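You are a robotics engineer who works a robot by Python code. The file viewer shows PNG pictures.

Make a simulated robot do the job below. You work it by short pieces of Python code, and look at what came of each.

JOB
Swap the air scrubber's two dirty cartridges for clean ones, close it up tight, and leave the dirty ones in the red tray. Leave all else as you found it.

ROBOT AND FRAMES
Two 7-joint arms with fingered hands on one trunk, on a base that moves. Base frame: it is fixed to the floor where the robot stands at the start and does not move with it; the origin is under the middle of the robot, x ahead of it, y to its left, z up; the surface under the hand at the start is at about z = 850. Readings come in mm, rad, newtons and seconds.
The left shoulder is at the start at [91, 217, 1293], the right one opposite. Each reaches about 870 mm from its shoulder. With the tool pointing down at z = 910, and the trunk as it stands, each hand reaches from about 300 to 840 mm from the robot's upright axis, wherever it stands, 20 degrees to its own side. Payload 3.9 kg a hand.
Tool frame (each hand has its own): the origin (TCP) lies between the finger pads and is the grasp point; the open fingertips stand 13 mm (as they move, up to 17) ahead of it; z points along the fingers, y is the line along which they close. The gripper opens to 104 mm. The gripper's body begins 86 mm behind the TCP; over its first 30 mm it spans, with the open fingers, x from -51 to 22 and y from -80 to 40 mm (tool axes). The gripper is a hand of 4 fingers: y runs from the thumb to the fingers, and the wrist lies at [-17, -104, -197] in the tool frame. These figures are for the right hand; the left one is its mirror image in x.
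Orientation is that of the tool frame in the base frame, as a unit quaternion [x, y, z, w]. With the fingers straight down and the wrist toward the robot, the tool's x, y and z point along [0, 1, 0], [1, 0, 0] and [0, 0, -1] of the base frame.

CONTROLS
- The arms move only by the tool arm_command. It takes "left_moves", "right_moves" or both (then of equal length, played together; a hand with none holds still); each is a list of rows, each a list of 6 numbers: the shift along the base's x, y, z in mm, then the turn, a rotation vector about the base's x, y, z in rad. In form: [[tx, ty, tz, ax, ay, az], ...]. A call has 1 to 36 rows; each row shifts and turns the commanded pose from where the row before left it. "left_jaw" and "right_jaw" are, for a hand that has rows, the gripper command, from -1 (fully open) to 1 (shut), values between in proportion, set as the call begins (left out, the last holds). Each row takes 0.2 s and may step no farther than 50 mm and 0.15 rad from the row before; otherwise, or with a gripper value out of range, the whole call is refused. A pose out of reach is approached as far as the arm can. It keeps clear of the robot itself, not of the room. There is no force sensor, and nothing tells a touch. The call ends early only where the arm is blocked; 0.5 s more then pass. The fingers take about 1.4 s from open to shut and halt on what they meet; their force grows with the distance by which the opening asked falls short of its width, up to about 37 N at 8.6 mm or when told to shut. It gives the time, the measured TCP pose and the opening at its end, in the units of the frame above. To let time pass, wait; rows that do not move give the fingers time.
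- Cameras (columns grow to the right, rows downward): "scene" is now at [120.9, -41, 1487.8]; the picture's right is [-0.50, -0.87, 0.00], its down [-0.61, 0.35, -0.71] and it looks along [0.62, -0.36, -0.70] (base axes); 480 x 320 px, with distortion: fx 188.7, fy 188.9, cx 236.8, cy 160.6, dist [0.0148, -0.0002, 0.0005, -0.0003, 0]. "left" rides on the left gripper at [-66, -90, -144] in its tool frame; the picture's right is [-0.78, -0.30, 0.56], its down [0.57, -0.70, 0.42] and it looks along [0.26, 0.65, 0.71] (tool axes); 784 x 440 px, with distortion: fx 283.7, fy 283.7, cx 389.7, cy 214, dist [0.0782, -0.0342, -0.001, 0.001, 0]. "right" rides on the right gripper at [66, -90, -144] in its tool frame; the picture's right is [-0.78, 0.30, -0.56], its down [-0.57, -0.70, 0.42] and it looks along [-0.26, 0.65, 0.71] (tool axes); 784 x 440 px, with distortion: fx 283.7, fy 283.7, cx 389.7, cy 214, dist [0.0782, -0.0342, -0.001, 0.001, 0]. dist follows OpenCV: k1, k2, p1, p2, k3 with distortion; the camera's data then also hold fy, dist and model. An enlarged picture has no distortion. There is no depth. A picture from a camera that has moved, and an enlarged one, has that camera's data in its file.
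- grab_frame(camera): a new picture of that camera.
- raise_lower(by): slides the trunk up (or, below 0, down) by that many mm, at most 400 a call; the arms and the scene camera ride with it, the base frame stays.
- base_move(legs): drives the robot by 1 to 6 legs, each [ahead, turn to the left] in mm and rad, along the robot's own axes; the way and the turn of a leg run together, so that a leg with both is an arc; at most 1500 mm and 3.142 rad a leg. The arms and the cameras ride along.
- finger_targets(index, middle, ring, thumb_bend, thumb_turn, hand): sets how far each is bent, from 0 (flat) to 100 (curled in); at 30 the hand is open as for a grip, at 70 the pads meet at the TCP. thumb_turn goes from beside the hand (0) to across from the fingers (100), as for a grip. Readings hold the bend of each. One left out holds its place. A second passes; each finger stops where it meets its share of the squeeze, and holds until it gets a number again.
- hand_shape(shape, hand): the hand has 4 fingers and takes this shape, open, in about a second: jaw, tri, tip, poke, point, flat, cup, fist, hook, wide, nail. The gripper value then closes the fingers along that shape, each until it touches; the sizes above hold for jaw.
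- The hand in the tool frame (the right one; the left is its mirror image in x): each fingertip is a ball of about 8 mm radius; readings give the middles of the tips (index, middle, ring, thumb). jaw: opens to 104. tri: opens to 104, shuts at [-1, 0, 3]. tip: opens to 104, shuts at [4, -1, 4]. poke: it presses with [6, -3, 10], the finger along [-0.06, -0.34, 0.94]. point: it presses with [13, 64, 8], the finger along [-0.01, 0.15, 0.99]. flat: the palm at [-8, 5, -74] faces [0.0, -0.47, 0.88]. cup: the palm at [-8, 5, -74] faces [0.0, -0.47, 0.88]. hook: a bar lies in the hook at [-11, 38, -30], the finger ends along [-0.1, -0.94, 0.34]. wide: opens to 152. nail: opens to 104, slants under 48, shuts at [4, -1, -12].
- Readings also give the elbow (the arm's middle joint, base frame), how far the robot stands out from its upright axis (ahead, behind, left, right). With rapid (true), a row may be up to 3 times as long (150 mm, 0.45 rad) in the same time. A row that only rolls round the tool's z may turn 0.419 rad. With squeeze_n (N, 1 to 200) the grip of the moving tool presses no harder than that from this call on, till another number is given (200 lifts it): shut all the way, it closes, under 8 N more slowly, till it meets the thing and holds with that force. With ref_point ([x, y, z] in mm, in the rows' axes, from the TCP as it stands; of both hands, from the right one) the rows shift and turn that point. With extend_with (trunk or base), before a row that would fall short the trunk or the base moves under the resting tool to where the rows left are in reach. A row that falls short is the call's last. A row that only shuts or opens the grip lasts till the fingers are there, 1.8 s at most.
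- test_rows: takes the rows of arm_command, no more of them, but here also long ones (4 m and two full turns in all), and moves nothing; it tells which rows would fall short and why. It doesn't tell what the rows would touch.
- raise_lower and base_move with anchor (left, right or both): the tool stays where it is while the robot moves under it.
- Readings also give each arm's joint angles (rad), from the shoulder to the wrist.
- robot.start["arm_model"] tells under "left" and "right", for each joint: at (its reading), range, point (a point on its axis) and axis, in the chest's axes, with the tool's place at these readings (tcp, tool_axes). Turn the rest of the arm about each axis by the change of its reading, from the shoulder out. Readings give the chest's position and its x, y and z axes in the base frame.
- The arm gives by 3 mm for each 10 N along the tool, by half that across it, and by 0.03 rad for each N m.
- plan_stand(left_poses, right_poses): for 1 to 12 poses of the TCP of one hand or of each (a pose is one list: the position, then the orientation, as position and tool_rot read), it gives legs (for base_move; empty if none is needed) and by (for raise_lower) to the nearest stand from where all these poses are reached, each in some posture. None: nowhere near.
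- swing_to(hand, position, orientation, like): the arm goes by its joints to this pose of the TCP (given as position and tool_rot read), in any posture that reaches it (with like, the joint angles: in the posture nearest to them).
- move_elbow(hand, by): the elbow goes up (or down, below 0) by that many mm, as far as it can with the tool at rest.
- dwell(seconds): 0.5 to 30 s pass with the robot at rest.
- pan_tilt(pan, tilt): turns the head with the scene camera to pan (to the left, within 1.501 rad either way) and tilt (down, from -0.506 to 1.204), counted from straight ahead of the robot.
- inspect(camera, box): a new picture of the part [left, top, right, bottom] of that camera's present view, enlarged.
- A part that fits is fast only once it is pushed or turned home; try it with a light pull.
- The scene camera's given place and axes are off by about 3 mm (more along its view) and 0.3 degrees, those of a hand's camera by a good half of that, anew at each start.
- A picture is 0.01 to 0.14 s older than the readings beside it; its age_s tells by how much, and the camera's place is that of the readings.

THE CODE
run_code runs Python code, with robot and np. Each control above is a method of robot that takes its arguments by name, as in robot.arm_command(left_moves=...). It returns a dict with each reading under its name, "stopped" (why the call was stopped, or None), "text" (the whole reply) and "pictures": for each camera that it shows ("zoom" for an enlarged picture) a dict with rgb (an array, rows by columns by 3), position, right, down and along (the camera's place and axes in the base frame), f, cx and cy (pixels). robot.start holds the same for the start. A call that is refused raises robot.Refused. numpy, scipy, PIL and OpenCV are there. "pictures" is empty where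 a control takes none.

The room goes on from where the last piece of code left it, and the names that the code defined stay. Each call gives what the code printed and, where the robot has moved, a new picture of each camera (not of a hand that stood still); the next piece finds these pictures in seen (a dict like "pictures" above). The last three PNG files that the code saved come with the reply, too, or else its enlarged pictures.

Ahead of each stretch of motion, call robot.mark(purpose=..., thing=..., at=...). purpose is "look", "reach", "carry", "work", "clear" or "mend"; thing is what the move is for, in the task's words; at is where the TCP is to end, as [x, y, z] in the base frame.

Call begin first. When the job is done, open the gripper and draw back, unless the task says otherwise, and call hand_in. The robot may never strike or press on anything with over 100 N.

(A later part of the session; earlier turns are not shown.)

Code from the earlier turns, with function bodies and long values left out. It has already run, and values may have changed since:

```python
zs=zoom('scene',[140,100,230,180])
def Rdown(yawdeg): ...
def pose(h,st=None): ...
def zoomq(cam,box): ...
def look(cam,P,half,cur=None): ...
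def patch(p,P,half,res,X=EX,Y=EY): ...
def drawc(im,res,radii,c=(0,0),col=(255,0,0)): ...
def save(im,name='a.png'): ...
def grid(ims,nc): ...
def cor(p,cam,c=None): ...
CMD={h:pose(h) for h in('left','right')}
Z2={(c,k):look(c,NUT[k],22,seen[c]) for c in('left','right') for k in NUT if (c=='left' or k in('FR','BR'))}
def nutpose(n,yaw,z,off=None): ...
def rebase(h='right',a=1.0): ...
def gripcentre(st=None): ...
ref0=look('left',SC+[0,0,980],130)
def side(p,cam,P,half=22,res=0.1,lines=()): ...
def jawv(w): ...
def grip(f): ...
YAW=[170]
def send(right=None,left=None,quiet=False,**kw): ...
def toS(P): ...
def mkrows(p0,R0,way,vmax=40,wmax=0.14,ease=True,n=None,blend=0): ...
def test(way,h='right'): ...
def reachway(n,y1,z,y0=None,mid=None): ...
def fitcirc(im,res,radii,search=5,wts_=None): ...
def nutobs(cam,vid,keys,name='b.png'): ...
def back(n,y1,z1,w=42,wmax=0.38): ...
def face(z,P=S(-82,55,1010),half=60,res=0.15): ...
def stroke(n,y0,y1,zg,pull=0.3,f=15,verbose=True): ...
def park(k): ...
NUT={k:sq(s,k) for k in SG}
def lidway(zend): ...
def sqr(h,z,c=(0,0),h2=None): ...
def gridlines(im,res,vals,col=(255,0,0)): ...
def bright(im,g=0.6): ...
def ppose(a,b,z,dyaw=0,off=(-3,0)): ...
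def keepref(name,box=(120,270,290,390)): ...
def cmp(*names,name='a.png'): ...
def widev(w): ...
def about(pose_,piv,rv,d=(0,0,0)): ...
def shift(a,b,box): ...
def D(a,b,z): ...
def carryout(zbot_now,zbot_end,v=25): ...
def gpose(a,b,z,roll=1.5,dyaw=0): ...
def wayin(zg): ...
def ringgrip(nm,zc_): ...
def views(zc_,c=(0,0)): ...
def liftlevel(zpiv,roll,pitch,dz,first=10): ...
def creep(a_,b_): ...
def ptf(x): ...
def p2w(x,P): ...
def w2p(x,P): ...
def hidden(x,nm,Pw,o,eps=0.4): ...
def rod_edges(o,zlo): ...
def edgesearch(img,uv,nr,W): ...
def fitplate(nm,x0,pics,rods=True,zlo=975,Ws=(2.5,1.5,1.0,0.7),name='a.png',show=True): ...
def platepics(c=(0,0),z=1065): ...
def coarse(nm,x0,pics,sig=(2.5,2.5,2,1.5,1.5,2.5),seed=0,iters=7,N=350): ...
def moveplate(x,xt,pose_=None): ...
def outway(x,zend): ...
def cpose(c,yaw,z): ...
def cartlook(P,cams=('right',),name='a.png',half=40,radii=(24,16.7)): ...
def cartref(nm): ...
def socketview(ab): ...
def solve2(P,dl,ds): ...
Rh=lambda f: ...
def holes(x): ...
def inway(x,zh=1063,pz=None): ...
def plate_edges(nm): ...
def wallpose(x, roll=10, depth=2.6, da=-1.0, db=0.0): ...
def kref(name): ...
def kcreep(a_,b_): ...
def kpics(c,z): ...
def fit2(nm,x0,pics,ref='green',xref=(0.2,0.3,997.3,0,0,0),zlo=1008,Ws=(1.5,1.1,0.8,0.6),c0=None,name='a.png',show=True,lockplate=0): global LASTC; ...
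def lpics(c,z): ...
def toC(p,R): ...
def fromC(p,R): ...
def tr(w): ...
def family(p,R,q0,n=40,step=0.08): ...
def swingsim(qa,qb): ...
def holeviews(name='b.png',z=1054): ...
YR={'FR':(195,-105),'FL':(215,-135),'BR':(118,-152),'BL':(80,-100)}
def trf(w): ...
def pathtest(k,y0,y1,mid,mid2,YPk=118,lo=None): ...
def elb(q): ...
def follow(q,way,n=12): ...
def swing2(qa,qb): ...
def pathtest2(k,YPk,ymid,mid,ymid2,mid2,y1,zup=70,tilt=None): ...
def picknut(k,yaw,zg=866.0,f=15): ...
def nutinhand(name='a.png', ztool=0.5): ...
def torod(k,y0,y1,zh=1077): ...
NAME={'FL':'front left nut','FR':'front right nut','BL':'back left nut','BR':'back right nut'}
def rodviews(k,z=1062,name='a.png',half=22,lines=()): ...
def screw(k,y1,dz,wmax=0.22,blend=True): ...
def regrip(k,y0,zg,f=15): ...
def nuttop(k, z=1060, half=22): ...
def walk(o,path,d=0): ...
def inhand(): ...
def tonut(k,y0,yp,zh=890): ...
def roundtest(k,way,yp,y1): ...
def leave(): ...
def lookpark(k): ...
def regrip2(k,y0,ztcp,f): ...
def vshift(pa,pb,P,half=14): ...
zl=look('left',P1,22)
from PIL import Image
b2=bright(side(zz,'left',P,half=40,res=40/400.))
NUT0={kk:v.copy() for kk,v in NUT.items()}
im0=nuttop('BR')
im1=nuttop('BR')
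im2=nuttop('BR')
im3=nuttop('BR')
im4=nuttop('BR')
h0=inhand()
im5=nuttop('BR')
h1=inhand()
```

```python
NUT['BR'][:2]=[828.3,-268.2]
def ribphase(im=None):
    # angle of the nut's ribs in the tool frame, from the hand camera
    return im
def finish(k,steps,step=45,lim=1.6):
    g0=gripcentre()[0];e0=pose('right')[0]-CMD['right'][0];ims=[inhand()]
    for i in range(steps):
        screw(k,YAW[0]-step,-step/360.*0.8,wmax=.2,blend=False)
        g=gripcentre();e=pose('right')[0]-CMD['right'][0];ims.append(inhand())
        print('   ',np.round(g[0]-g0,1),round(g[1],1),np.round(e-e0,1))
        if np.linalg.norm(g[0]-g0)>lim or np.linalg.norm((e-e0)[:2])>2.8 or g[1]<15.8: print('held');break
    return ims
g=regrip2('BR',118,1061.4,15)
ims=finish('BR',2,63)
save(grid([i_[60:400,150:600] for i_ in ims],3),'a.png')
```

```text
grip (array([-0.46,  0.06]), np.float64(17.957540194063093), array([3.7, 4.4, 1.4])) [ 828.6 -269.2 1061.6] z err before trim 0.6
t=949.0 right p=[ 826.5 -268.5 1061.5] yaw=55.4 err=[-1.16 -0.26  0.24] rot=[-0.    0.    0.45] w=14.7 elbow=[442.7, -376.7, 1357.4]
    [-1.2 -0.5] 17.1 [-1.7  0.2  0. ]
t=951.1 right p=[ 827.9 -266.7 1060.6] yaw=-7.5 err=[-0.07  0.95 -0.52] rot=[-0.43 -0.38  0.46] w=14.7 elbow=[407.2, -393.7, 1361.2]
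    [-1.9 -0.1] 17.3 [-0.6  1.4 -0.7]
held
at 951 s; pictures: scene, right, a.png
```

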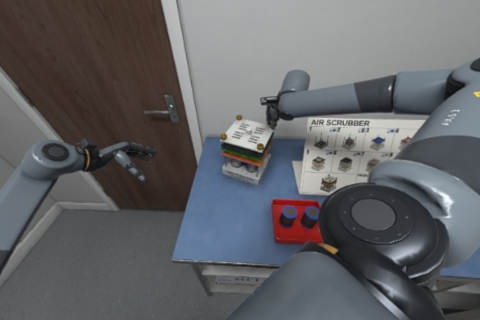

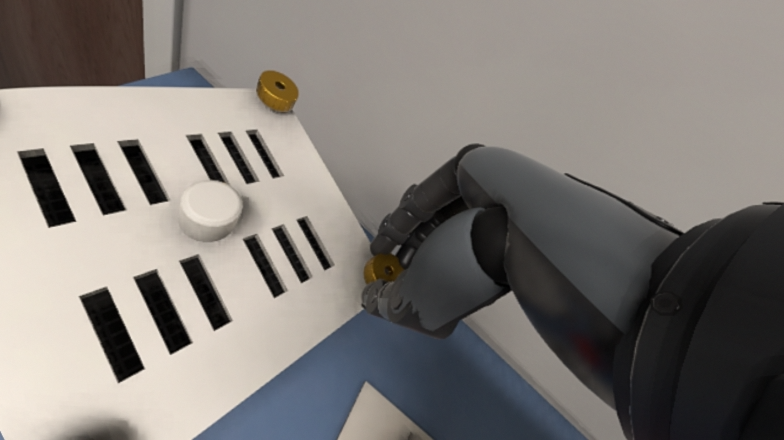

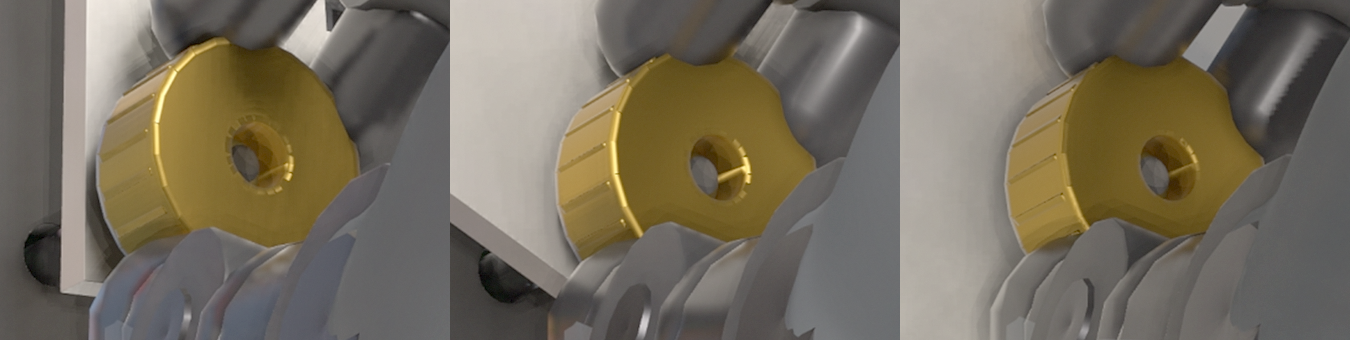

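```python
w0=nuttop('BR',1055);i0=inhand()
screw('BR',YAW[0]-27,-0.05,wmax=.16,blend=False);print(gripcentre())
w1=nuttop('BR',1055);i1=inhand()
save(grid([w0,w1],2),'a.png');save(grid([i_[60:400,150:600] for i_ in(i0,i1)],2),'b.png')
```

```text
t=952.6 right p=[ 829.1 -265.9 1061.8] yaw=-34.7 err=[0.84 1.66 0.73] rot=[-0.3  -0.16  0.28] w=14.9 elbow=[436.8, -378.9, 1353.8]
(array([-4.25, -0.74]), np.float64(18.068235341009455), array([3.9, 4.3, 2.4]))
at 953 s; pictures: scene, right, a.png, b.png
```

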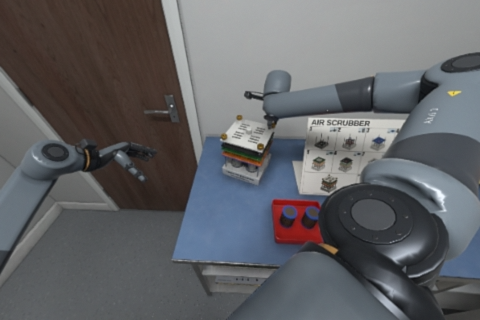

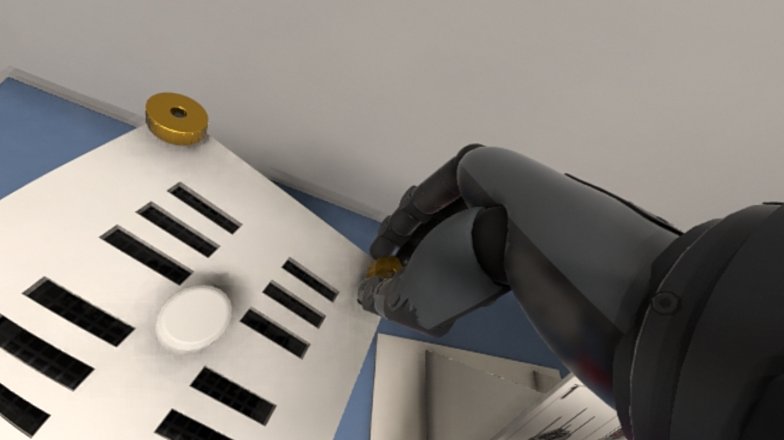

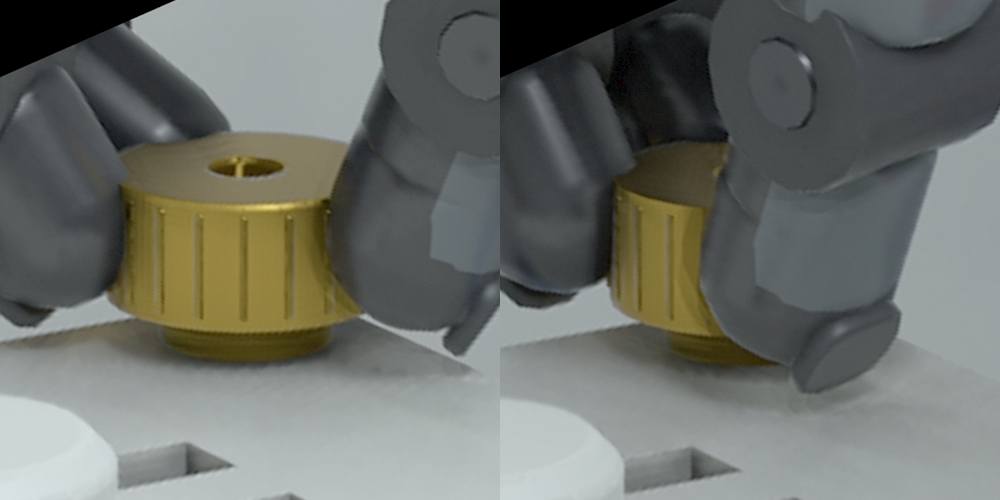

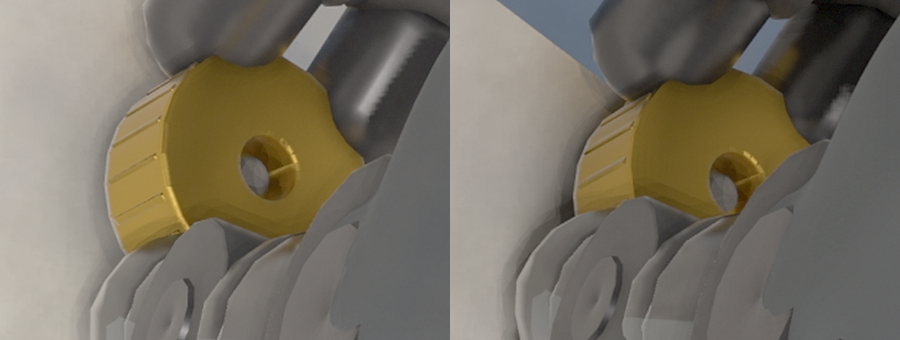

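```python
ims=[]
for kk in ('FR','BL'):
    z0_=Z2[('left',kk)];P0=np.r_[NUT0[kk][:2],1053];P=np.r_[NUT[kk][:2],1053]
    zz=look('left',P,22)
    ims+=[bright(side(z0_,'left',P0,half=20,res=0.05)),bright(side(zz,'left',P,half=20,res=0.05))]
save(grid(ims[:2],2),'a.png');save(grid(ims[2:],2),'b.png')
```

```text
at 953 s; pictures: a.png, b.png
```

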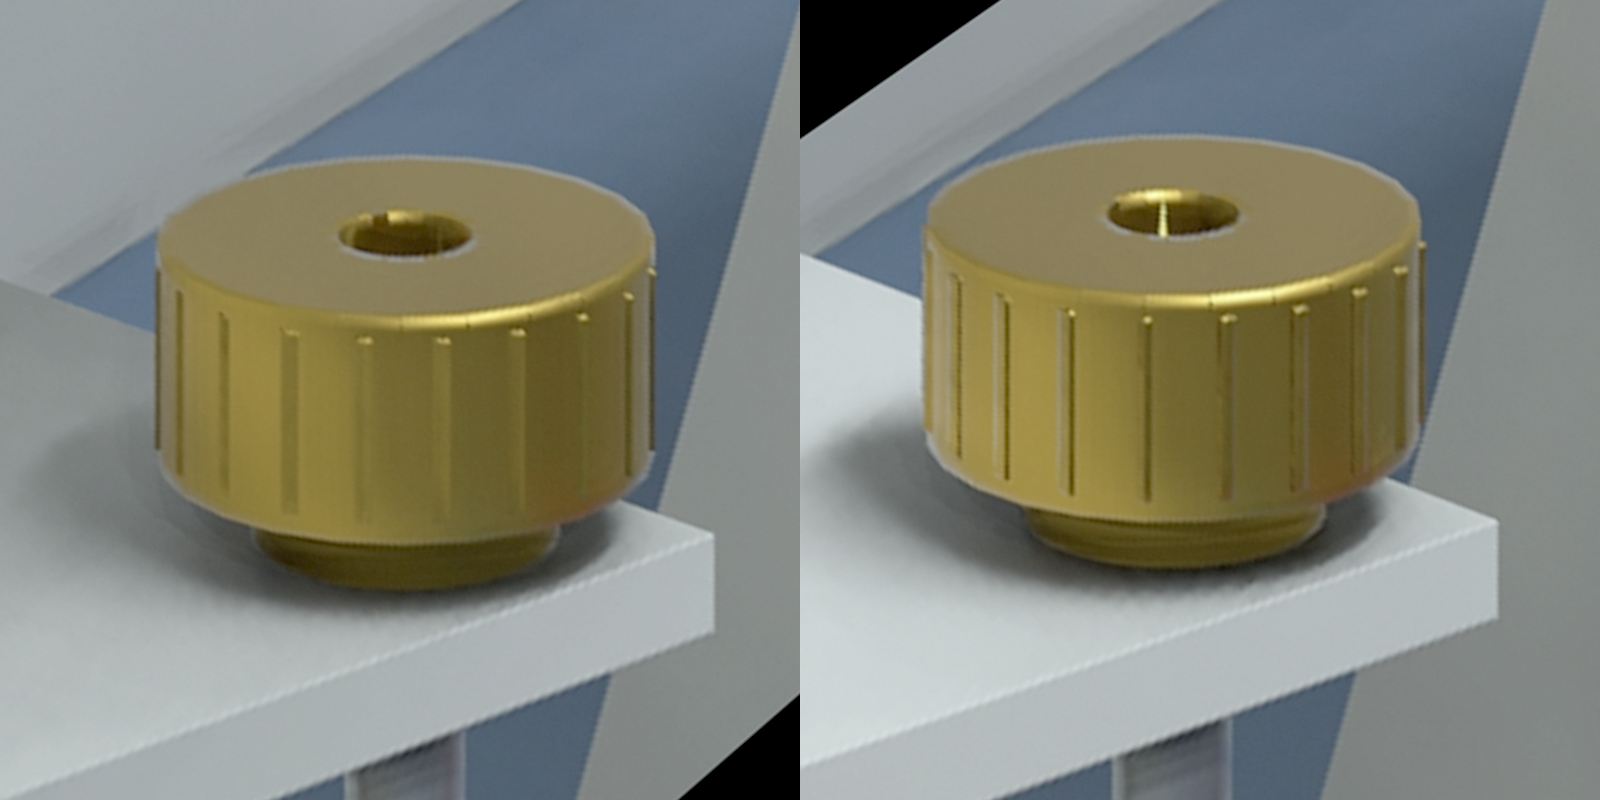

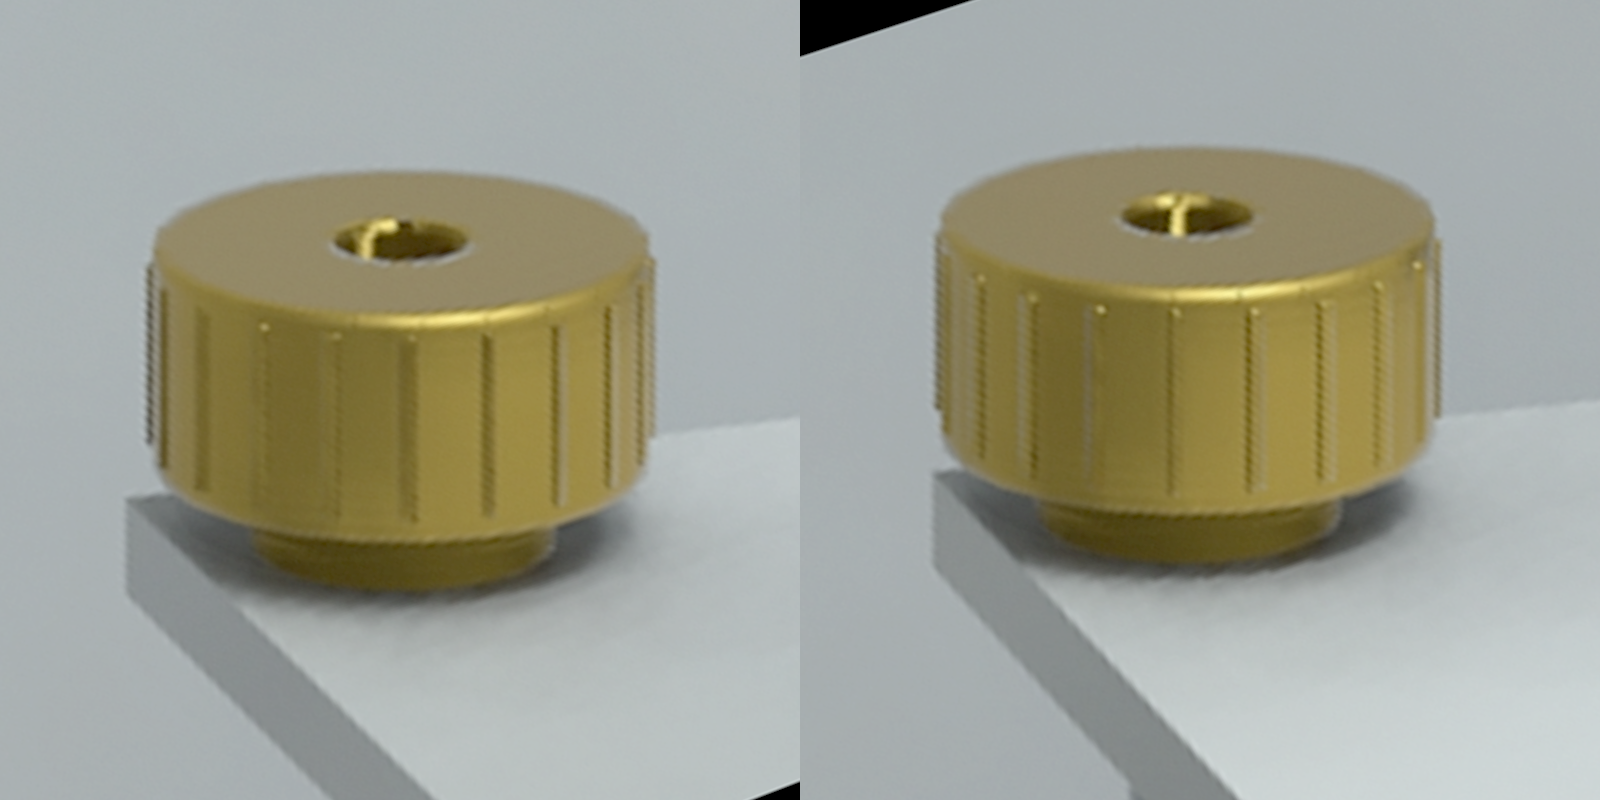

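```python
kprev='BR';k='FR';y0=YAW[0];y1=150
p0=CMD['right'][0]+[0,0,4.3];pn=nutpose(NUT[k],y1,1061.5)[0]
way=[(np.r_[p0[:2],1078],Rdown(y0+3),10),(np.r_[p0[:2]*0.9+0.1*pn[:2],1090],Rdown(y0+25),20),(np.r_[p0[:2]*0.08+0.92*pn[:2],1090],Rdown(y1-30),30),(np.r_[pn[:2],1079],Rdown(y1-8),12),(np.r_[pn[:2],1068],Rdown(y1),7)]
t=tr(way+[nutpose(NUT[k],y,1061.5) for y in np.linspace(y1,YR[k][1],5)]);print(t);assert t=='OK'
robot.mark(purpose='clear',thing=NAME[kprev],at=[float(v) for v in np.r_[p0[:2],1090]])
send(right=[[0,0,0.3,0,0,0],[0,0,1.0,0,0,0],[0,0,1.0,0,0,0],[0,0,2,0,0,0]],right_jaw=jawv(46),quiet=True)
robot.mark(purpose='reach',thing=NAME[k],at=[float(v) for v in pn])
send(right=mkrows(*CMD['right'],way,40,0.149,True,blend=0.6));YAW[0]=y1
P=np.r_[NUT[k][:2],1061.0];z=look('right',P,22)
im=patch(cor(z,'right'),P,20,0.16);uv=fitcirc(im,0.16,[3.4,12.1],search=5);d=-(np.array(uv)[::-1]-124.5)*0.16
print(d);save(grid([drawc(bright(im),0.16,[3.4,12.1],c=d)],1),'a.png')
```

```text
OK
t=960.4 right p=[ 715.1 -178.7 1067.6] yaw=150.2 err=[ 0.41 -0.53 -0.4 ] rot=[0.26 0.02 0.16] w=46.2 elbow=[494.6, -336.0, 1353.7]
[2.  0.4]
at 960 s; pictures: scene, right, a.png
```

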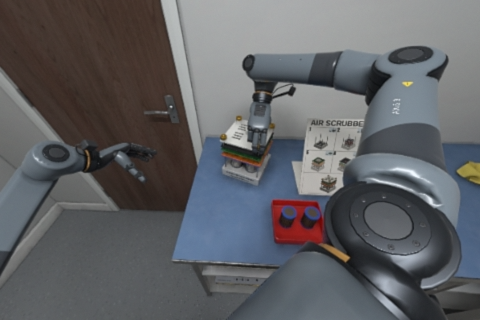

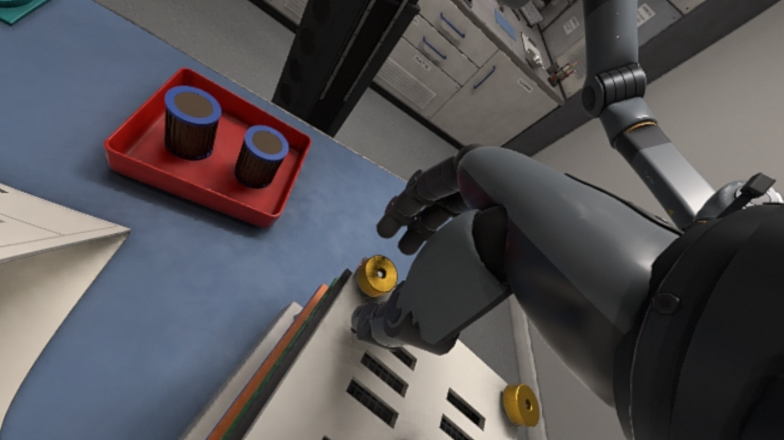

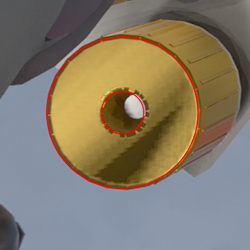

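```python
NUT['FR'][:2]+=[1.7,0.3]
OFF=np.array([0.0,0.3,0.])
rebase(a=0.5)
g=nutpose(NUT[k],150,1061.3)
send(right=mkrows(*CMD['right'],[(g[0],g[1],4)],5,0.1,True),right_jaw=jawv(38))
grip(16);print(gripcentre(),pose('right')[0])
robot.mark(purpose='work',thing=NAME[k],at=[float(v) for v in nutpose(NUT[k],-60,1060.8)[0]])
g00=gripcentre()[0];ia=inhand()
screw(k,YAW[0]-117,-0.3,wmax=.22,blend=False);print(gripcentre())
ib=inhand()
save(grid([i_[60:400,150:600] for i_ in(ia,ib)],2),'b.png')
save(grid([nuttop(k,1055)],1),'a.png')
```

```text
t=961.2 right p=[ 715.7 -177.7 1061.6] yaw=150.1 err=[-0.86 -0.31  0.3 ] rot=[0.2  0.11 0.1 ] w=38.9 elbow=[495.4, -333.3, 1350.8]
(array([1.4 , 0.26]), np.float64(18.064394844445353), array([4.1, 3.4, 2.6])) [ 716.  -177.6 1061.9]
t=965.9 right p=[ 715.9 -178.1 1061.6] yaw=33.0 err=[-0.15 -0.7   0.6 ] rot=[0.47 0.14 0.03] w=15.7 elbow=[347.5, -406.4, 1379.5]
(array([ 1.84, -0.94]), np.float64(17.591280511305136), array([4.5, 4.7, 2.7]))
at 966 s; pictures: scene, right, b.png, a.png
```

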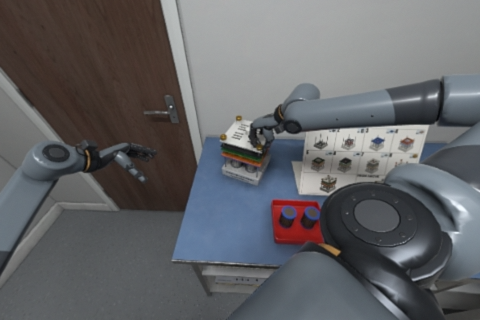

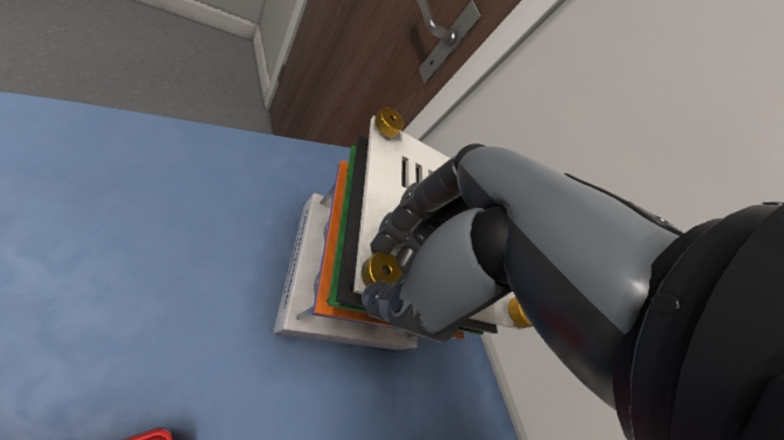

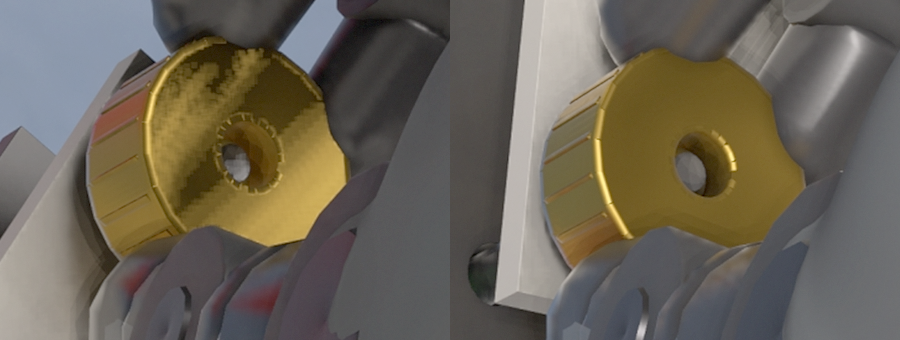

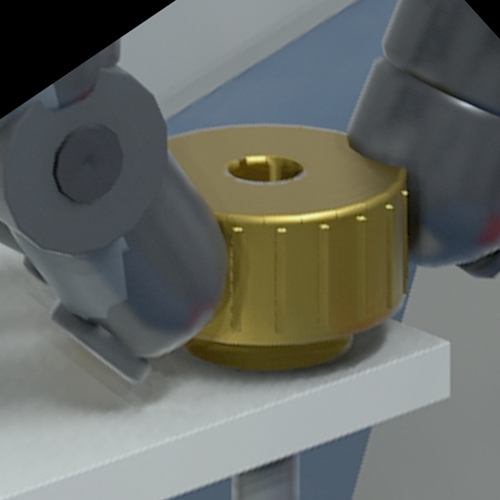

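```python
ims=finish('FR',3,45,lim=1.8)
save(grid([i_[60:400,150:600] for i_ in ims],4),'a.png')
```

```text
t=967.5 right p=[ 715.6 -178.1 1061.8] yaw=-12.2 err=[-0.4  -0.93  0.9 ] rot=[ 0.16 -0.02 -0.18] w=15.2 elbow=[372.4, -404.9, 1375.4]
    [-1.2  0.7] 17.4 [-0.3 -0.2  0.3]
t=969.1 right p=[ 715.4 -177.9 1061.9] yaw=-56.9 err=[-0.73 -0.92  1.1 ] rot=[ 0.24 -0.41  0.1 ] w=15.0 elbow=[441.6, -374.4, 1356.3]
    [-1.3  0.9] 17.2 [-0.6 -0.2  0.5]
t=970.6 right p=[ 714.4 -178.7 1062.5] yaw=-101.5 err=[-1.96 -1.76  1.8 ] rot=[ 0.1  -0.13  0.52] w=16.5 elbow=[499.2, -334.9, 1341.0]
    [-2.1  1.3] 17.2 [-1.8 -1.1  1.2]
held
at 971 s; pictures: scene, right, a.png
```

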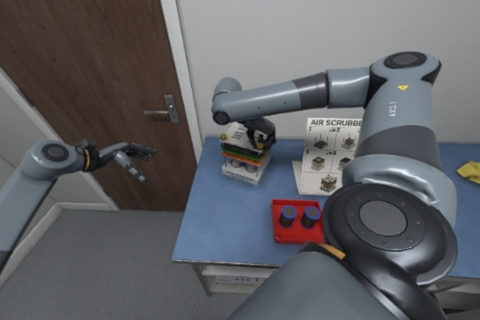

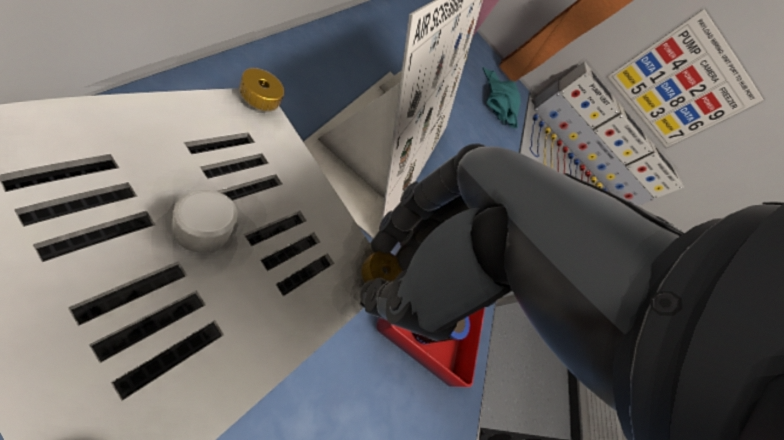

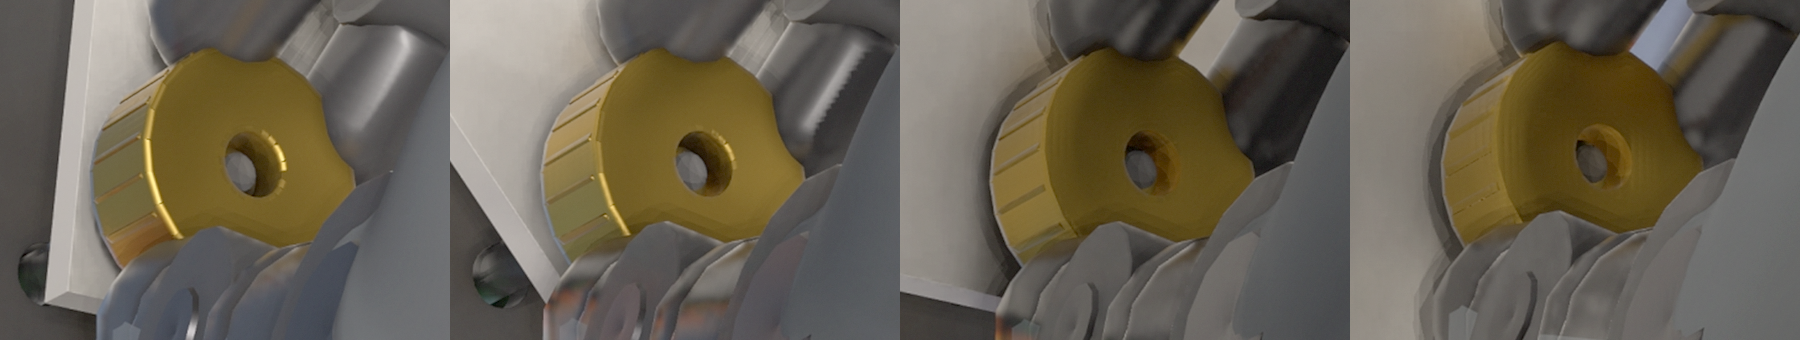

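```python
P=np.r_[NUT['FL'][:2],1045];zz=look('left',P,40);b3=bright(side(zz,'left',P,half=40,res=40/400.))
w2=nuttop('BR',1055)
P=np.r_[NUT['BL'][:2],1053];zz=look('left',P,22);bl2=bright(side(zz,'left',P,half=20,res=0.05))
save(grid([b2,b3],2),'a.png');save(grid([w0,w2],2),'b.png');save(grid([bl2],1),'c.png')
```

```text
at 971 s; pictures: a.png, b.png, c.png
```

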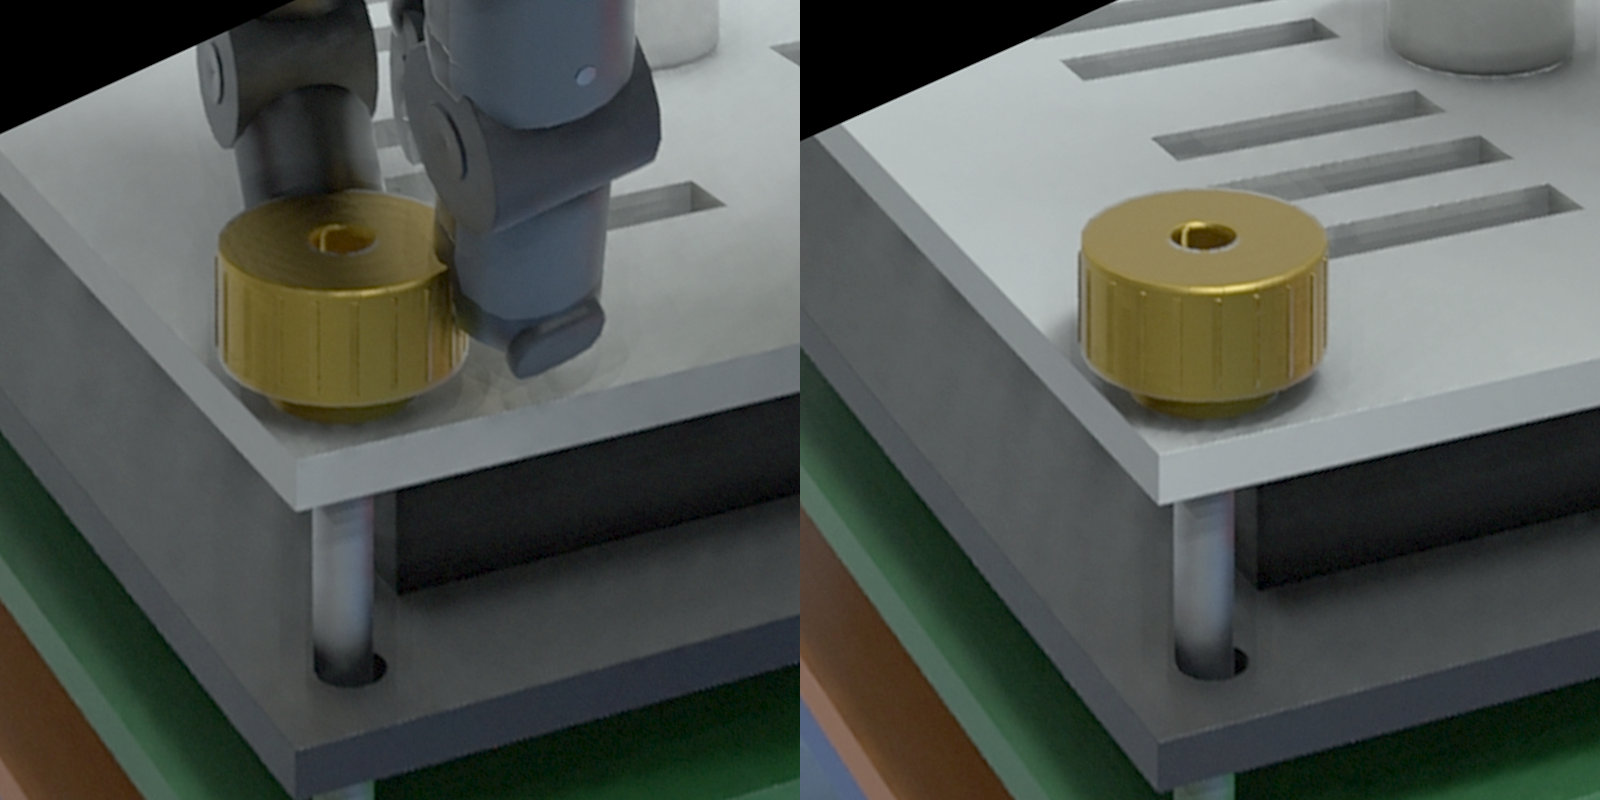

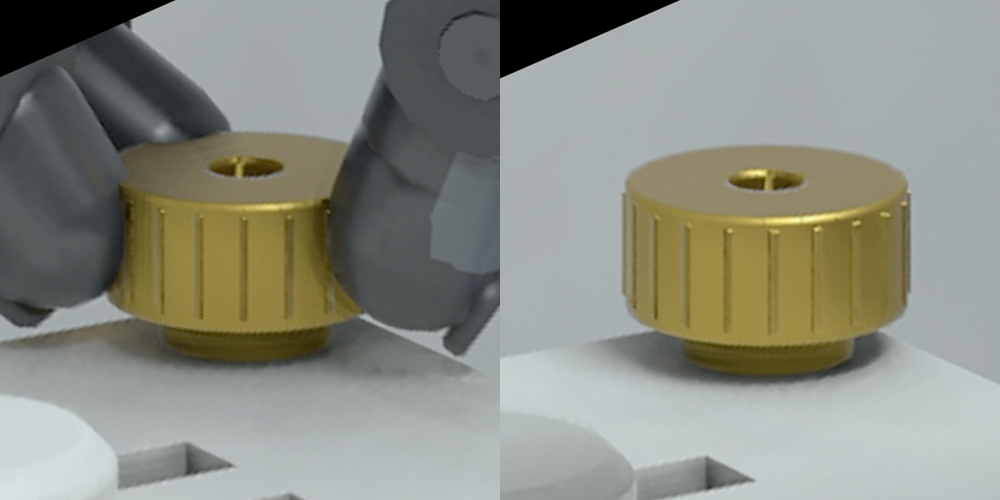

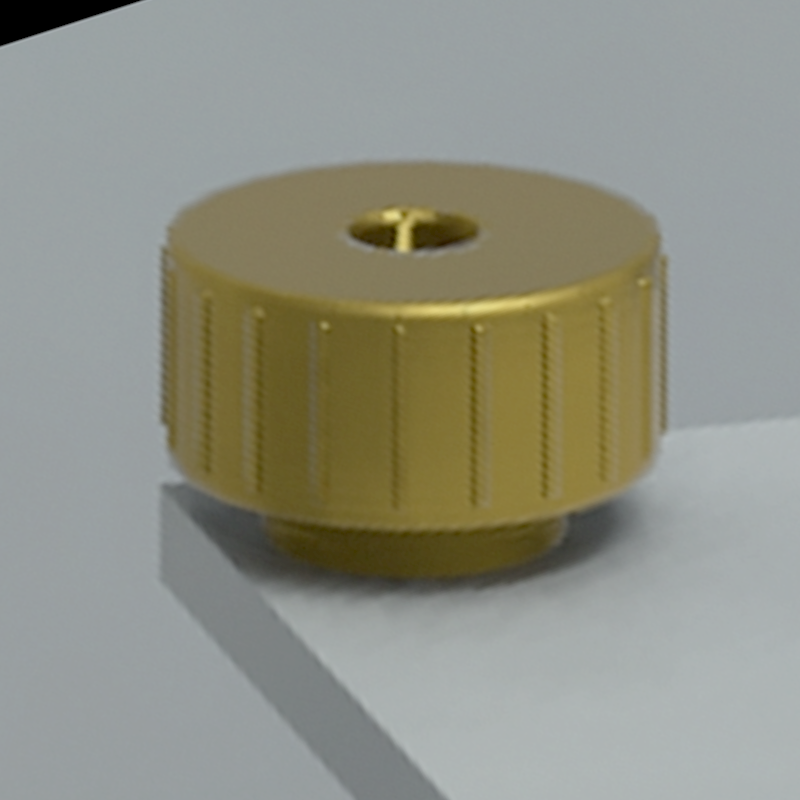

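```python
p0=CMD['right'][0]+[0,0,4.3];y0=YAW[0]
end=np.array([575.,-200.,1160.])
way=[(np.r_[p0[:2],1080],Rdown(y0+1),11),(np.r_[p0[:2]+[-4,0],1102],Rdown(y0+6),22),(end,Rdown(-50))]
t=tr(way);print(t);assert t=='OK'
robot.mark(purpose='clear',thing=NAME['FR'],at=[float(v) for v in end])
send(right=[[0,0,0.3,0,0,0],[0,0,1.0,0,0,0],[0,0,1.0,0,0,0],[0,0,2,0,0,0]],right_jaw=jawv(46),quiet=True)
send(right=mkrows(*CMD['right'],way,35,0.149,True,blend=0.6),right_jaw=-1);YAW[0]=-50
save(grid([nuttop(kk,z=1055) for kk in('FR','FL','BR','BL')],4),'a.png')
Pc=np.r_[np.mean([NUT[kk][:2] for kk in NUT],0),965]
zl=look('left',Pc,150);zs=look('scene',Pc,150)
Image.fromarray(bright(zl['rgb'])).save('b.png');Image.fromarray(bright(zs['rgb'])).save('c.png')
```

```text
right hand would fall short: row 3 (row 3: joint 4 at its end (1 is at the shoulder); short by 75.0 mm and 0.384 rad; an
Traceback (most recent call last):
  File "code226", line 4, in <module>
    t=tr(way);print(t);assert t=='OK'
                              ^^^^^^^
AssertionError
at 971 s; pictures: scene
```

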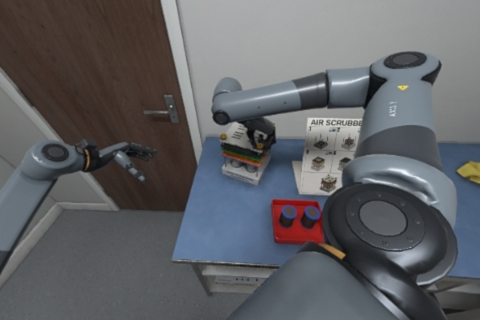

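```python
for end,ye in [([620,-130,1150],-90),([640,-140,1150],-70),([660,-160,1160],-90),([690,-170,1170],-95),([620,-90,1130],-80),([640,-200,1150],-110),([600,-100,1140],-100)]:
    way=[(np.r_[p0[:2],1080],Rdown(y0+1),11),(np.r_[p0[:2]+[-4,0],1102],Rdown(y0+(ye-y0)*0.1),22),(np.array(end,float),Rdown(ye))]
    print(end,ye,tr(way))
print(pose('left')[0])
```

```text
[620, -130, 1150] -90 OK
[640, -140, 1150] -70 OK
[660, -160, 1160] -90 OK
[690, -170, 1170] -95 OK
[620, -90, 1130] -80 OK
[640, -200, 1150] -110 OK
[600, -100, 1140] -100 right hand would fall short: row 3 (row 3: joint 3, 7 at its end (1 is at the shoulder); short by 44.0 mm and 0.017 rad;
[ 719.2  196.9 1055.4]
at 971 s; pictures: scene
```

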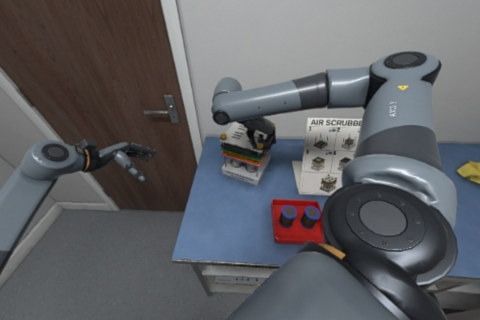

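```python
end=np.array([620.,-130.,1150.]);ye=-90
way=[(np.r_[p0[:2],1080],Rdown(y0+1),11),(np.r_[p0[:2]+[-4,0],1102],Rdown(y0+(ye-y0)*0.1),22),(end,Rdown(ye))]
robot.mark(purpose='clear',thing=NAME['FR'],at=[float(v) for v in end])
send(right=[[0,0,0.3,0,0,0],[0,0,1.0,0,0,0],[0,0,1.0,0,0,0],[0,0,2,0,0,0]],right_jaw=jawv(46),quiet=True)
send(right=mkrows(*CMD['right'],way,35,0.149,True,blend=0.6),right_jaw=-1);YAW[0]=ye
save(grid([nuttop(kk,z=1055) for kk in('FR','FL','BR','BL')],4),'a.png')
Pc=np.r_[np.mean([NUT[kk][:2] for kk in NUT],0),965]
zl=look('left',Pc,150);zs=look('scene',Pc,150)
Image.fromarray(bright(zl['rgb'])).save('b.png');Image.fromarray(bright(zs['rgb'])).save('c.png')
```

```text
t=974.8 right p=[ 616.3 -130.8 1151.5] yaw=-90.0 err=[-3.7 -0.8  1.5] rot=[-0. -0. -0.] w=94.7 elbow=[457.4, -344.0, 1401.2]
at 978 s; pictures: scene, right, a.png, b.png, c.png
```

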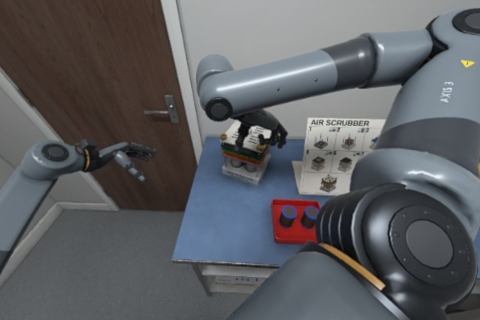

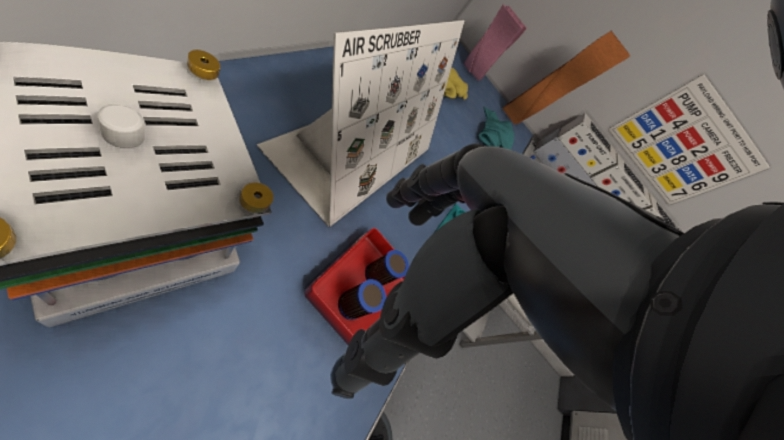

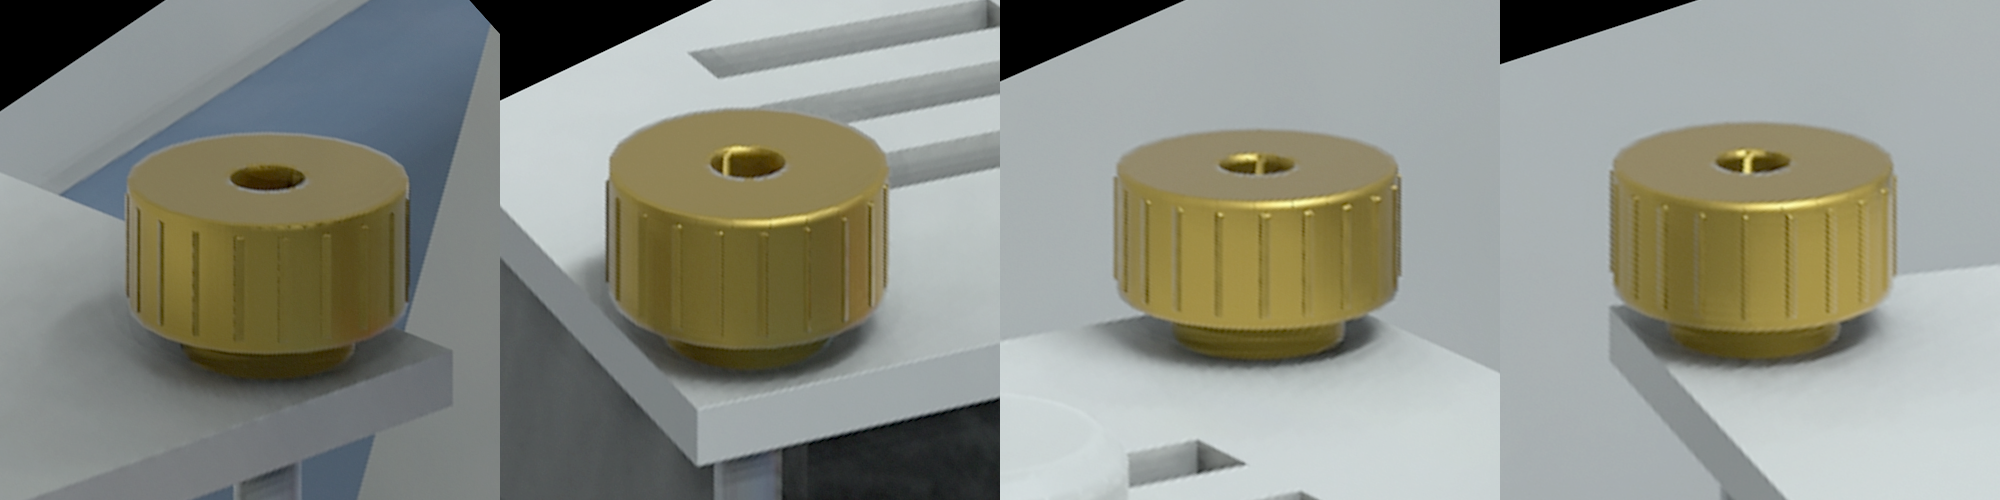

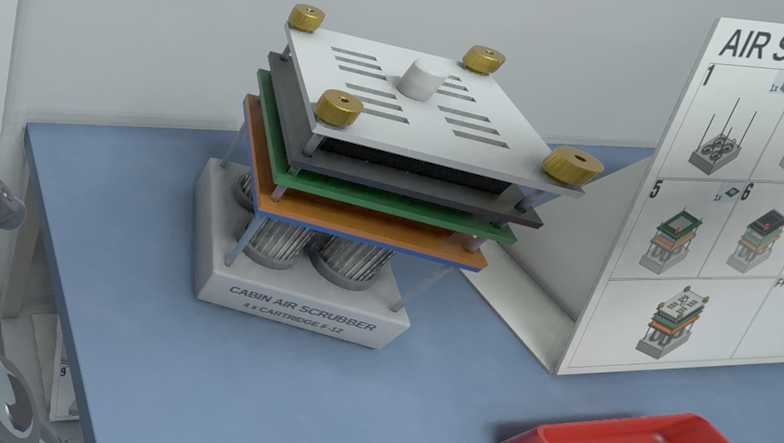

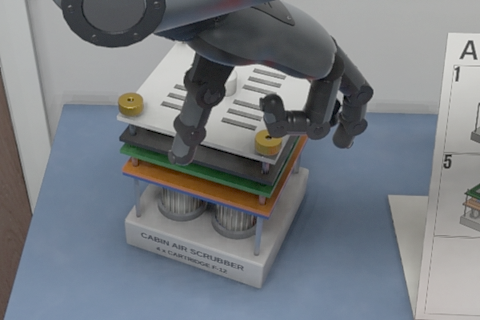

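```python
print(type(ref0), list(ref0.keys()) if isinstance(ref0,dict) else len(ref0))
try:
    r0=ref0 if 'rgb' in ref0 else list(ref0.values())[0]
    Pc0=np.r_[np.mean([NUT0[kk][:2] for kk in NUT0],0),965]
    A_=bright(side(r0,'left',Pc0,half=150,res=0.4));B_=bright(side(zl,'left',Pc,half=150,res=0.4))
    save(grid([A_,B_],2),'a.png')
except Exception as e: print('ref',e)
zt=zoomq('right',[280,210,440,370]);Image.fromarray(bright(zt['rgb'])).save('b.png')
Image.fromarray(robot.grab_frame(camera='left')['pictures']['left']['rgb']).save('c.png')
```

```text
<class 'dict'> ['position', 'right', 'down', 'along', 'f', 'cx', 'cy', 'age_s', 'rgb', 'cam']
at 981 s; pictures: a.png, b.png, c.png
```

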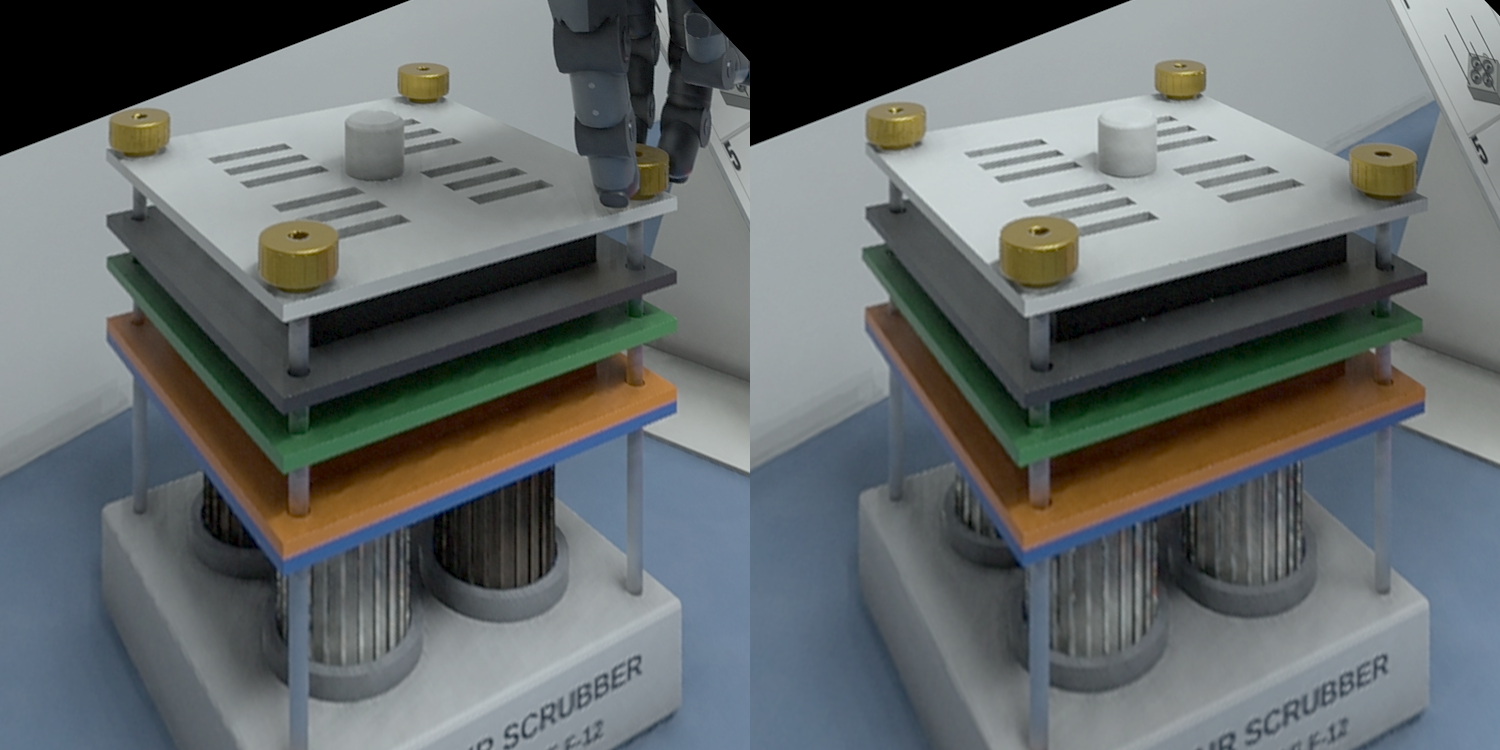

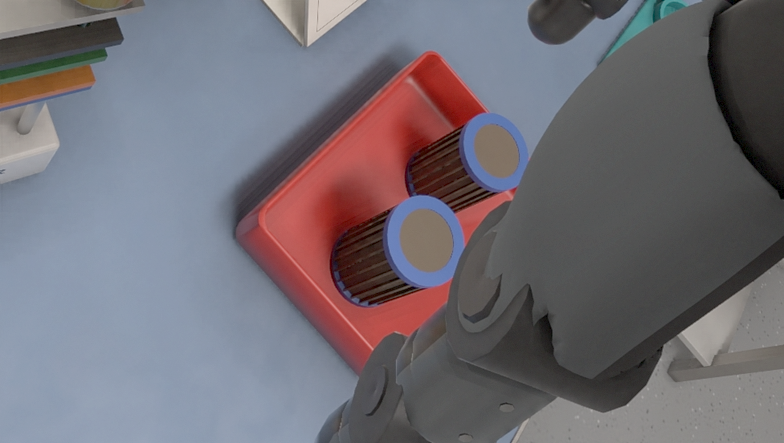

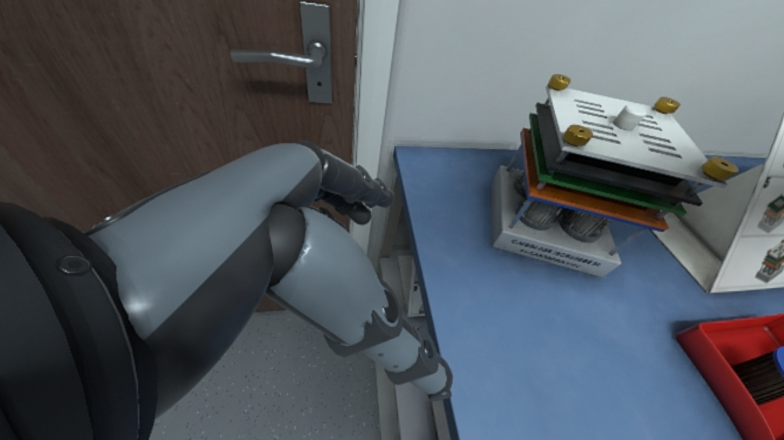

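Request:
hand_in()

```text
Handed in.
```

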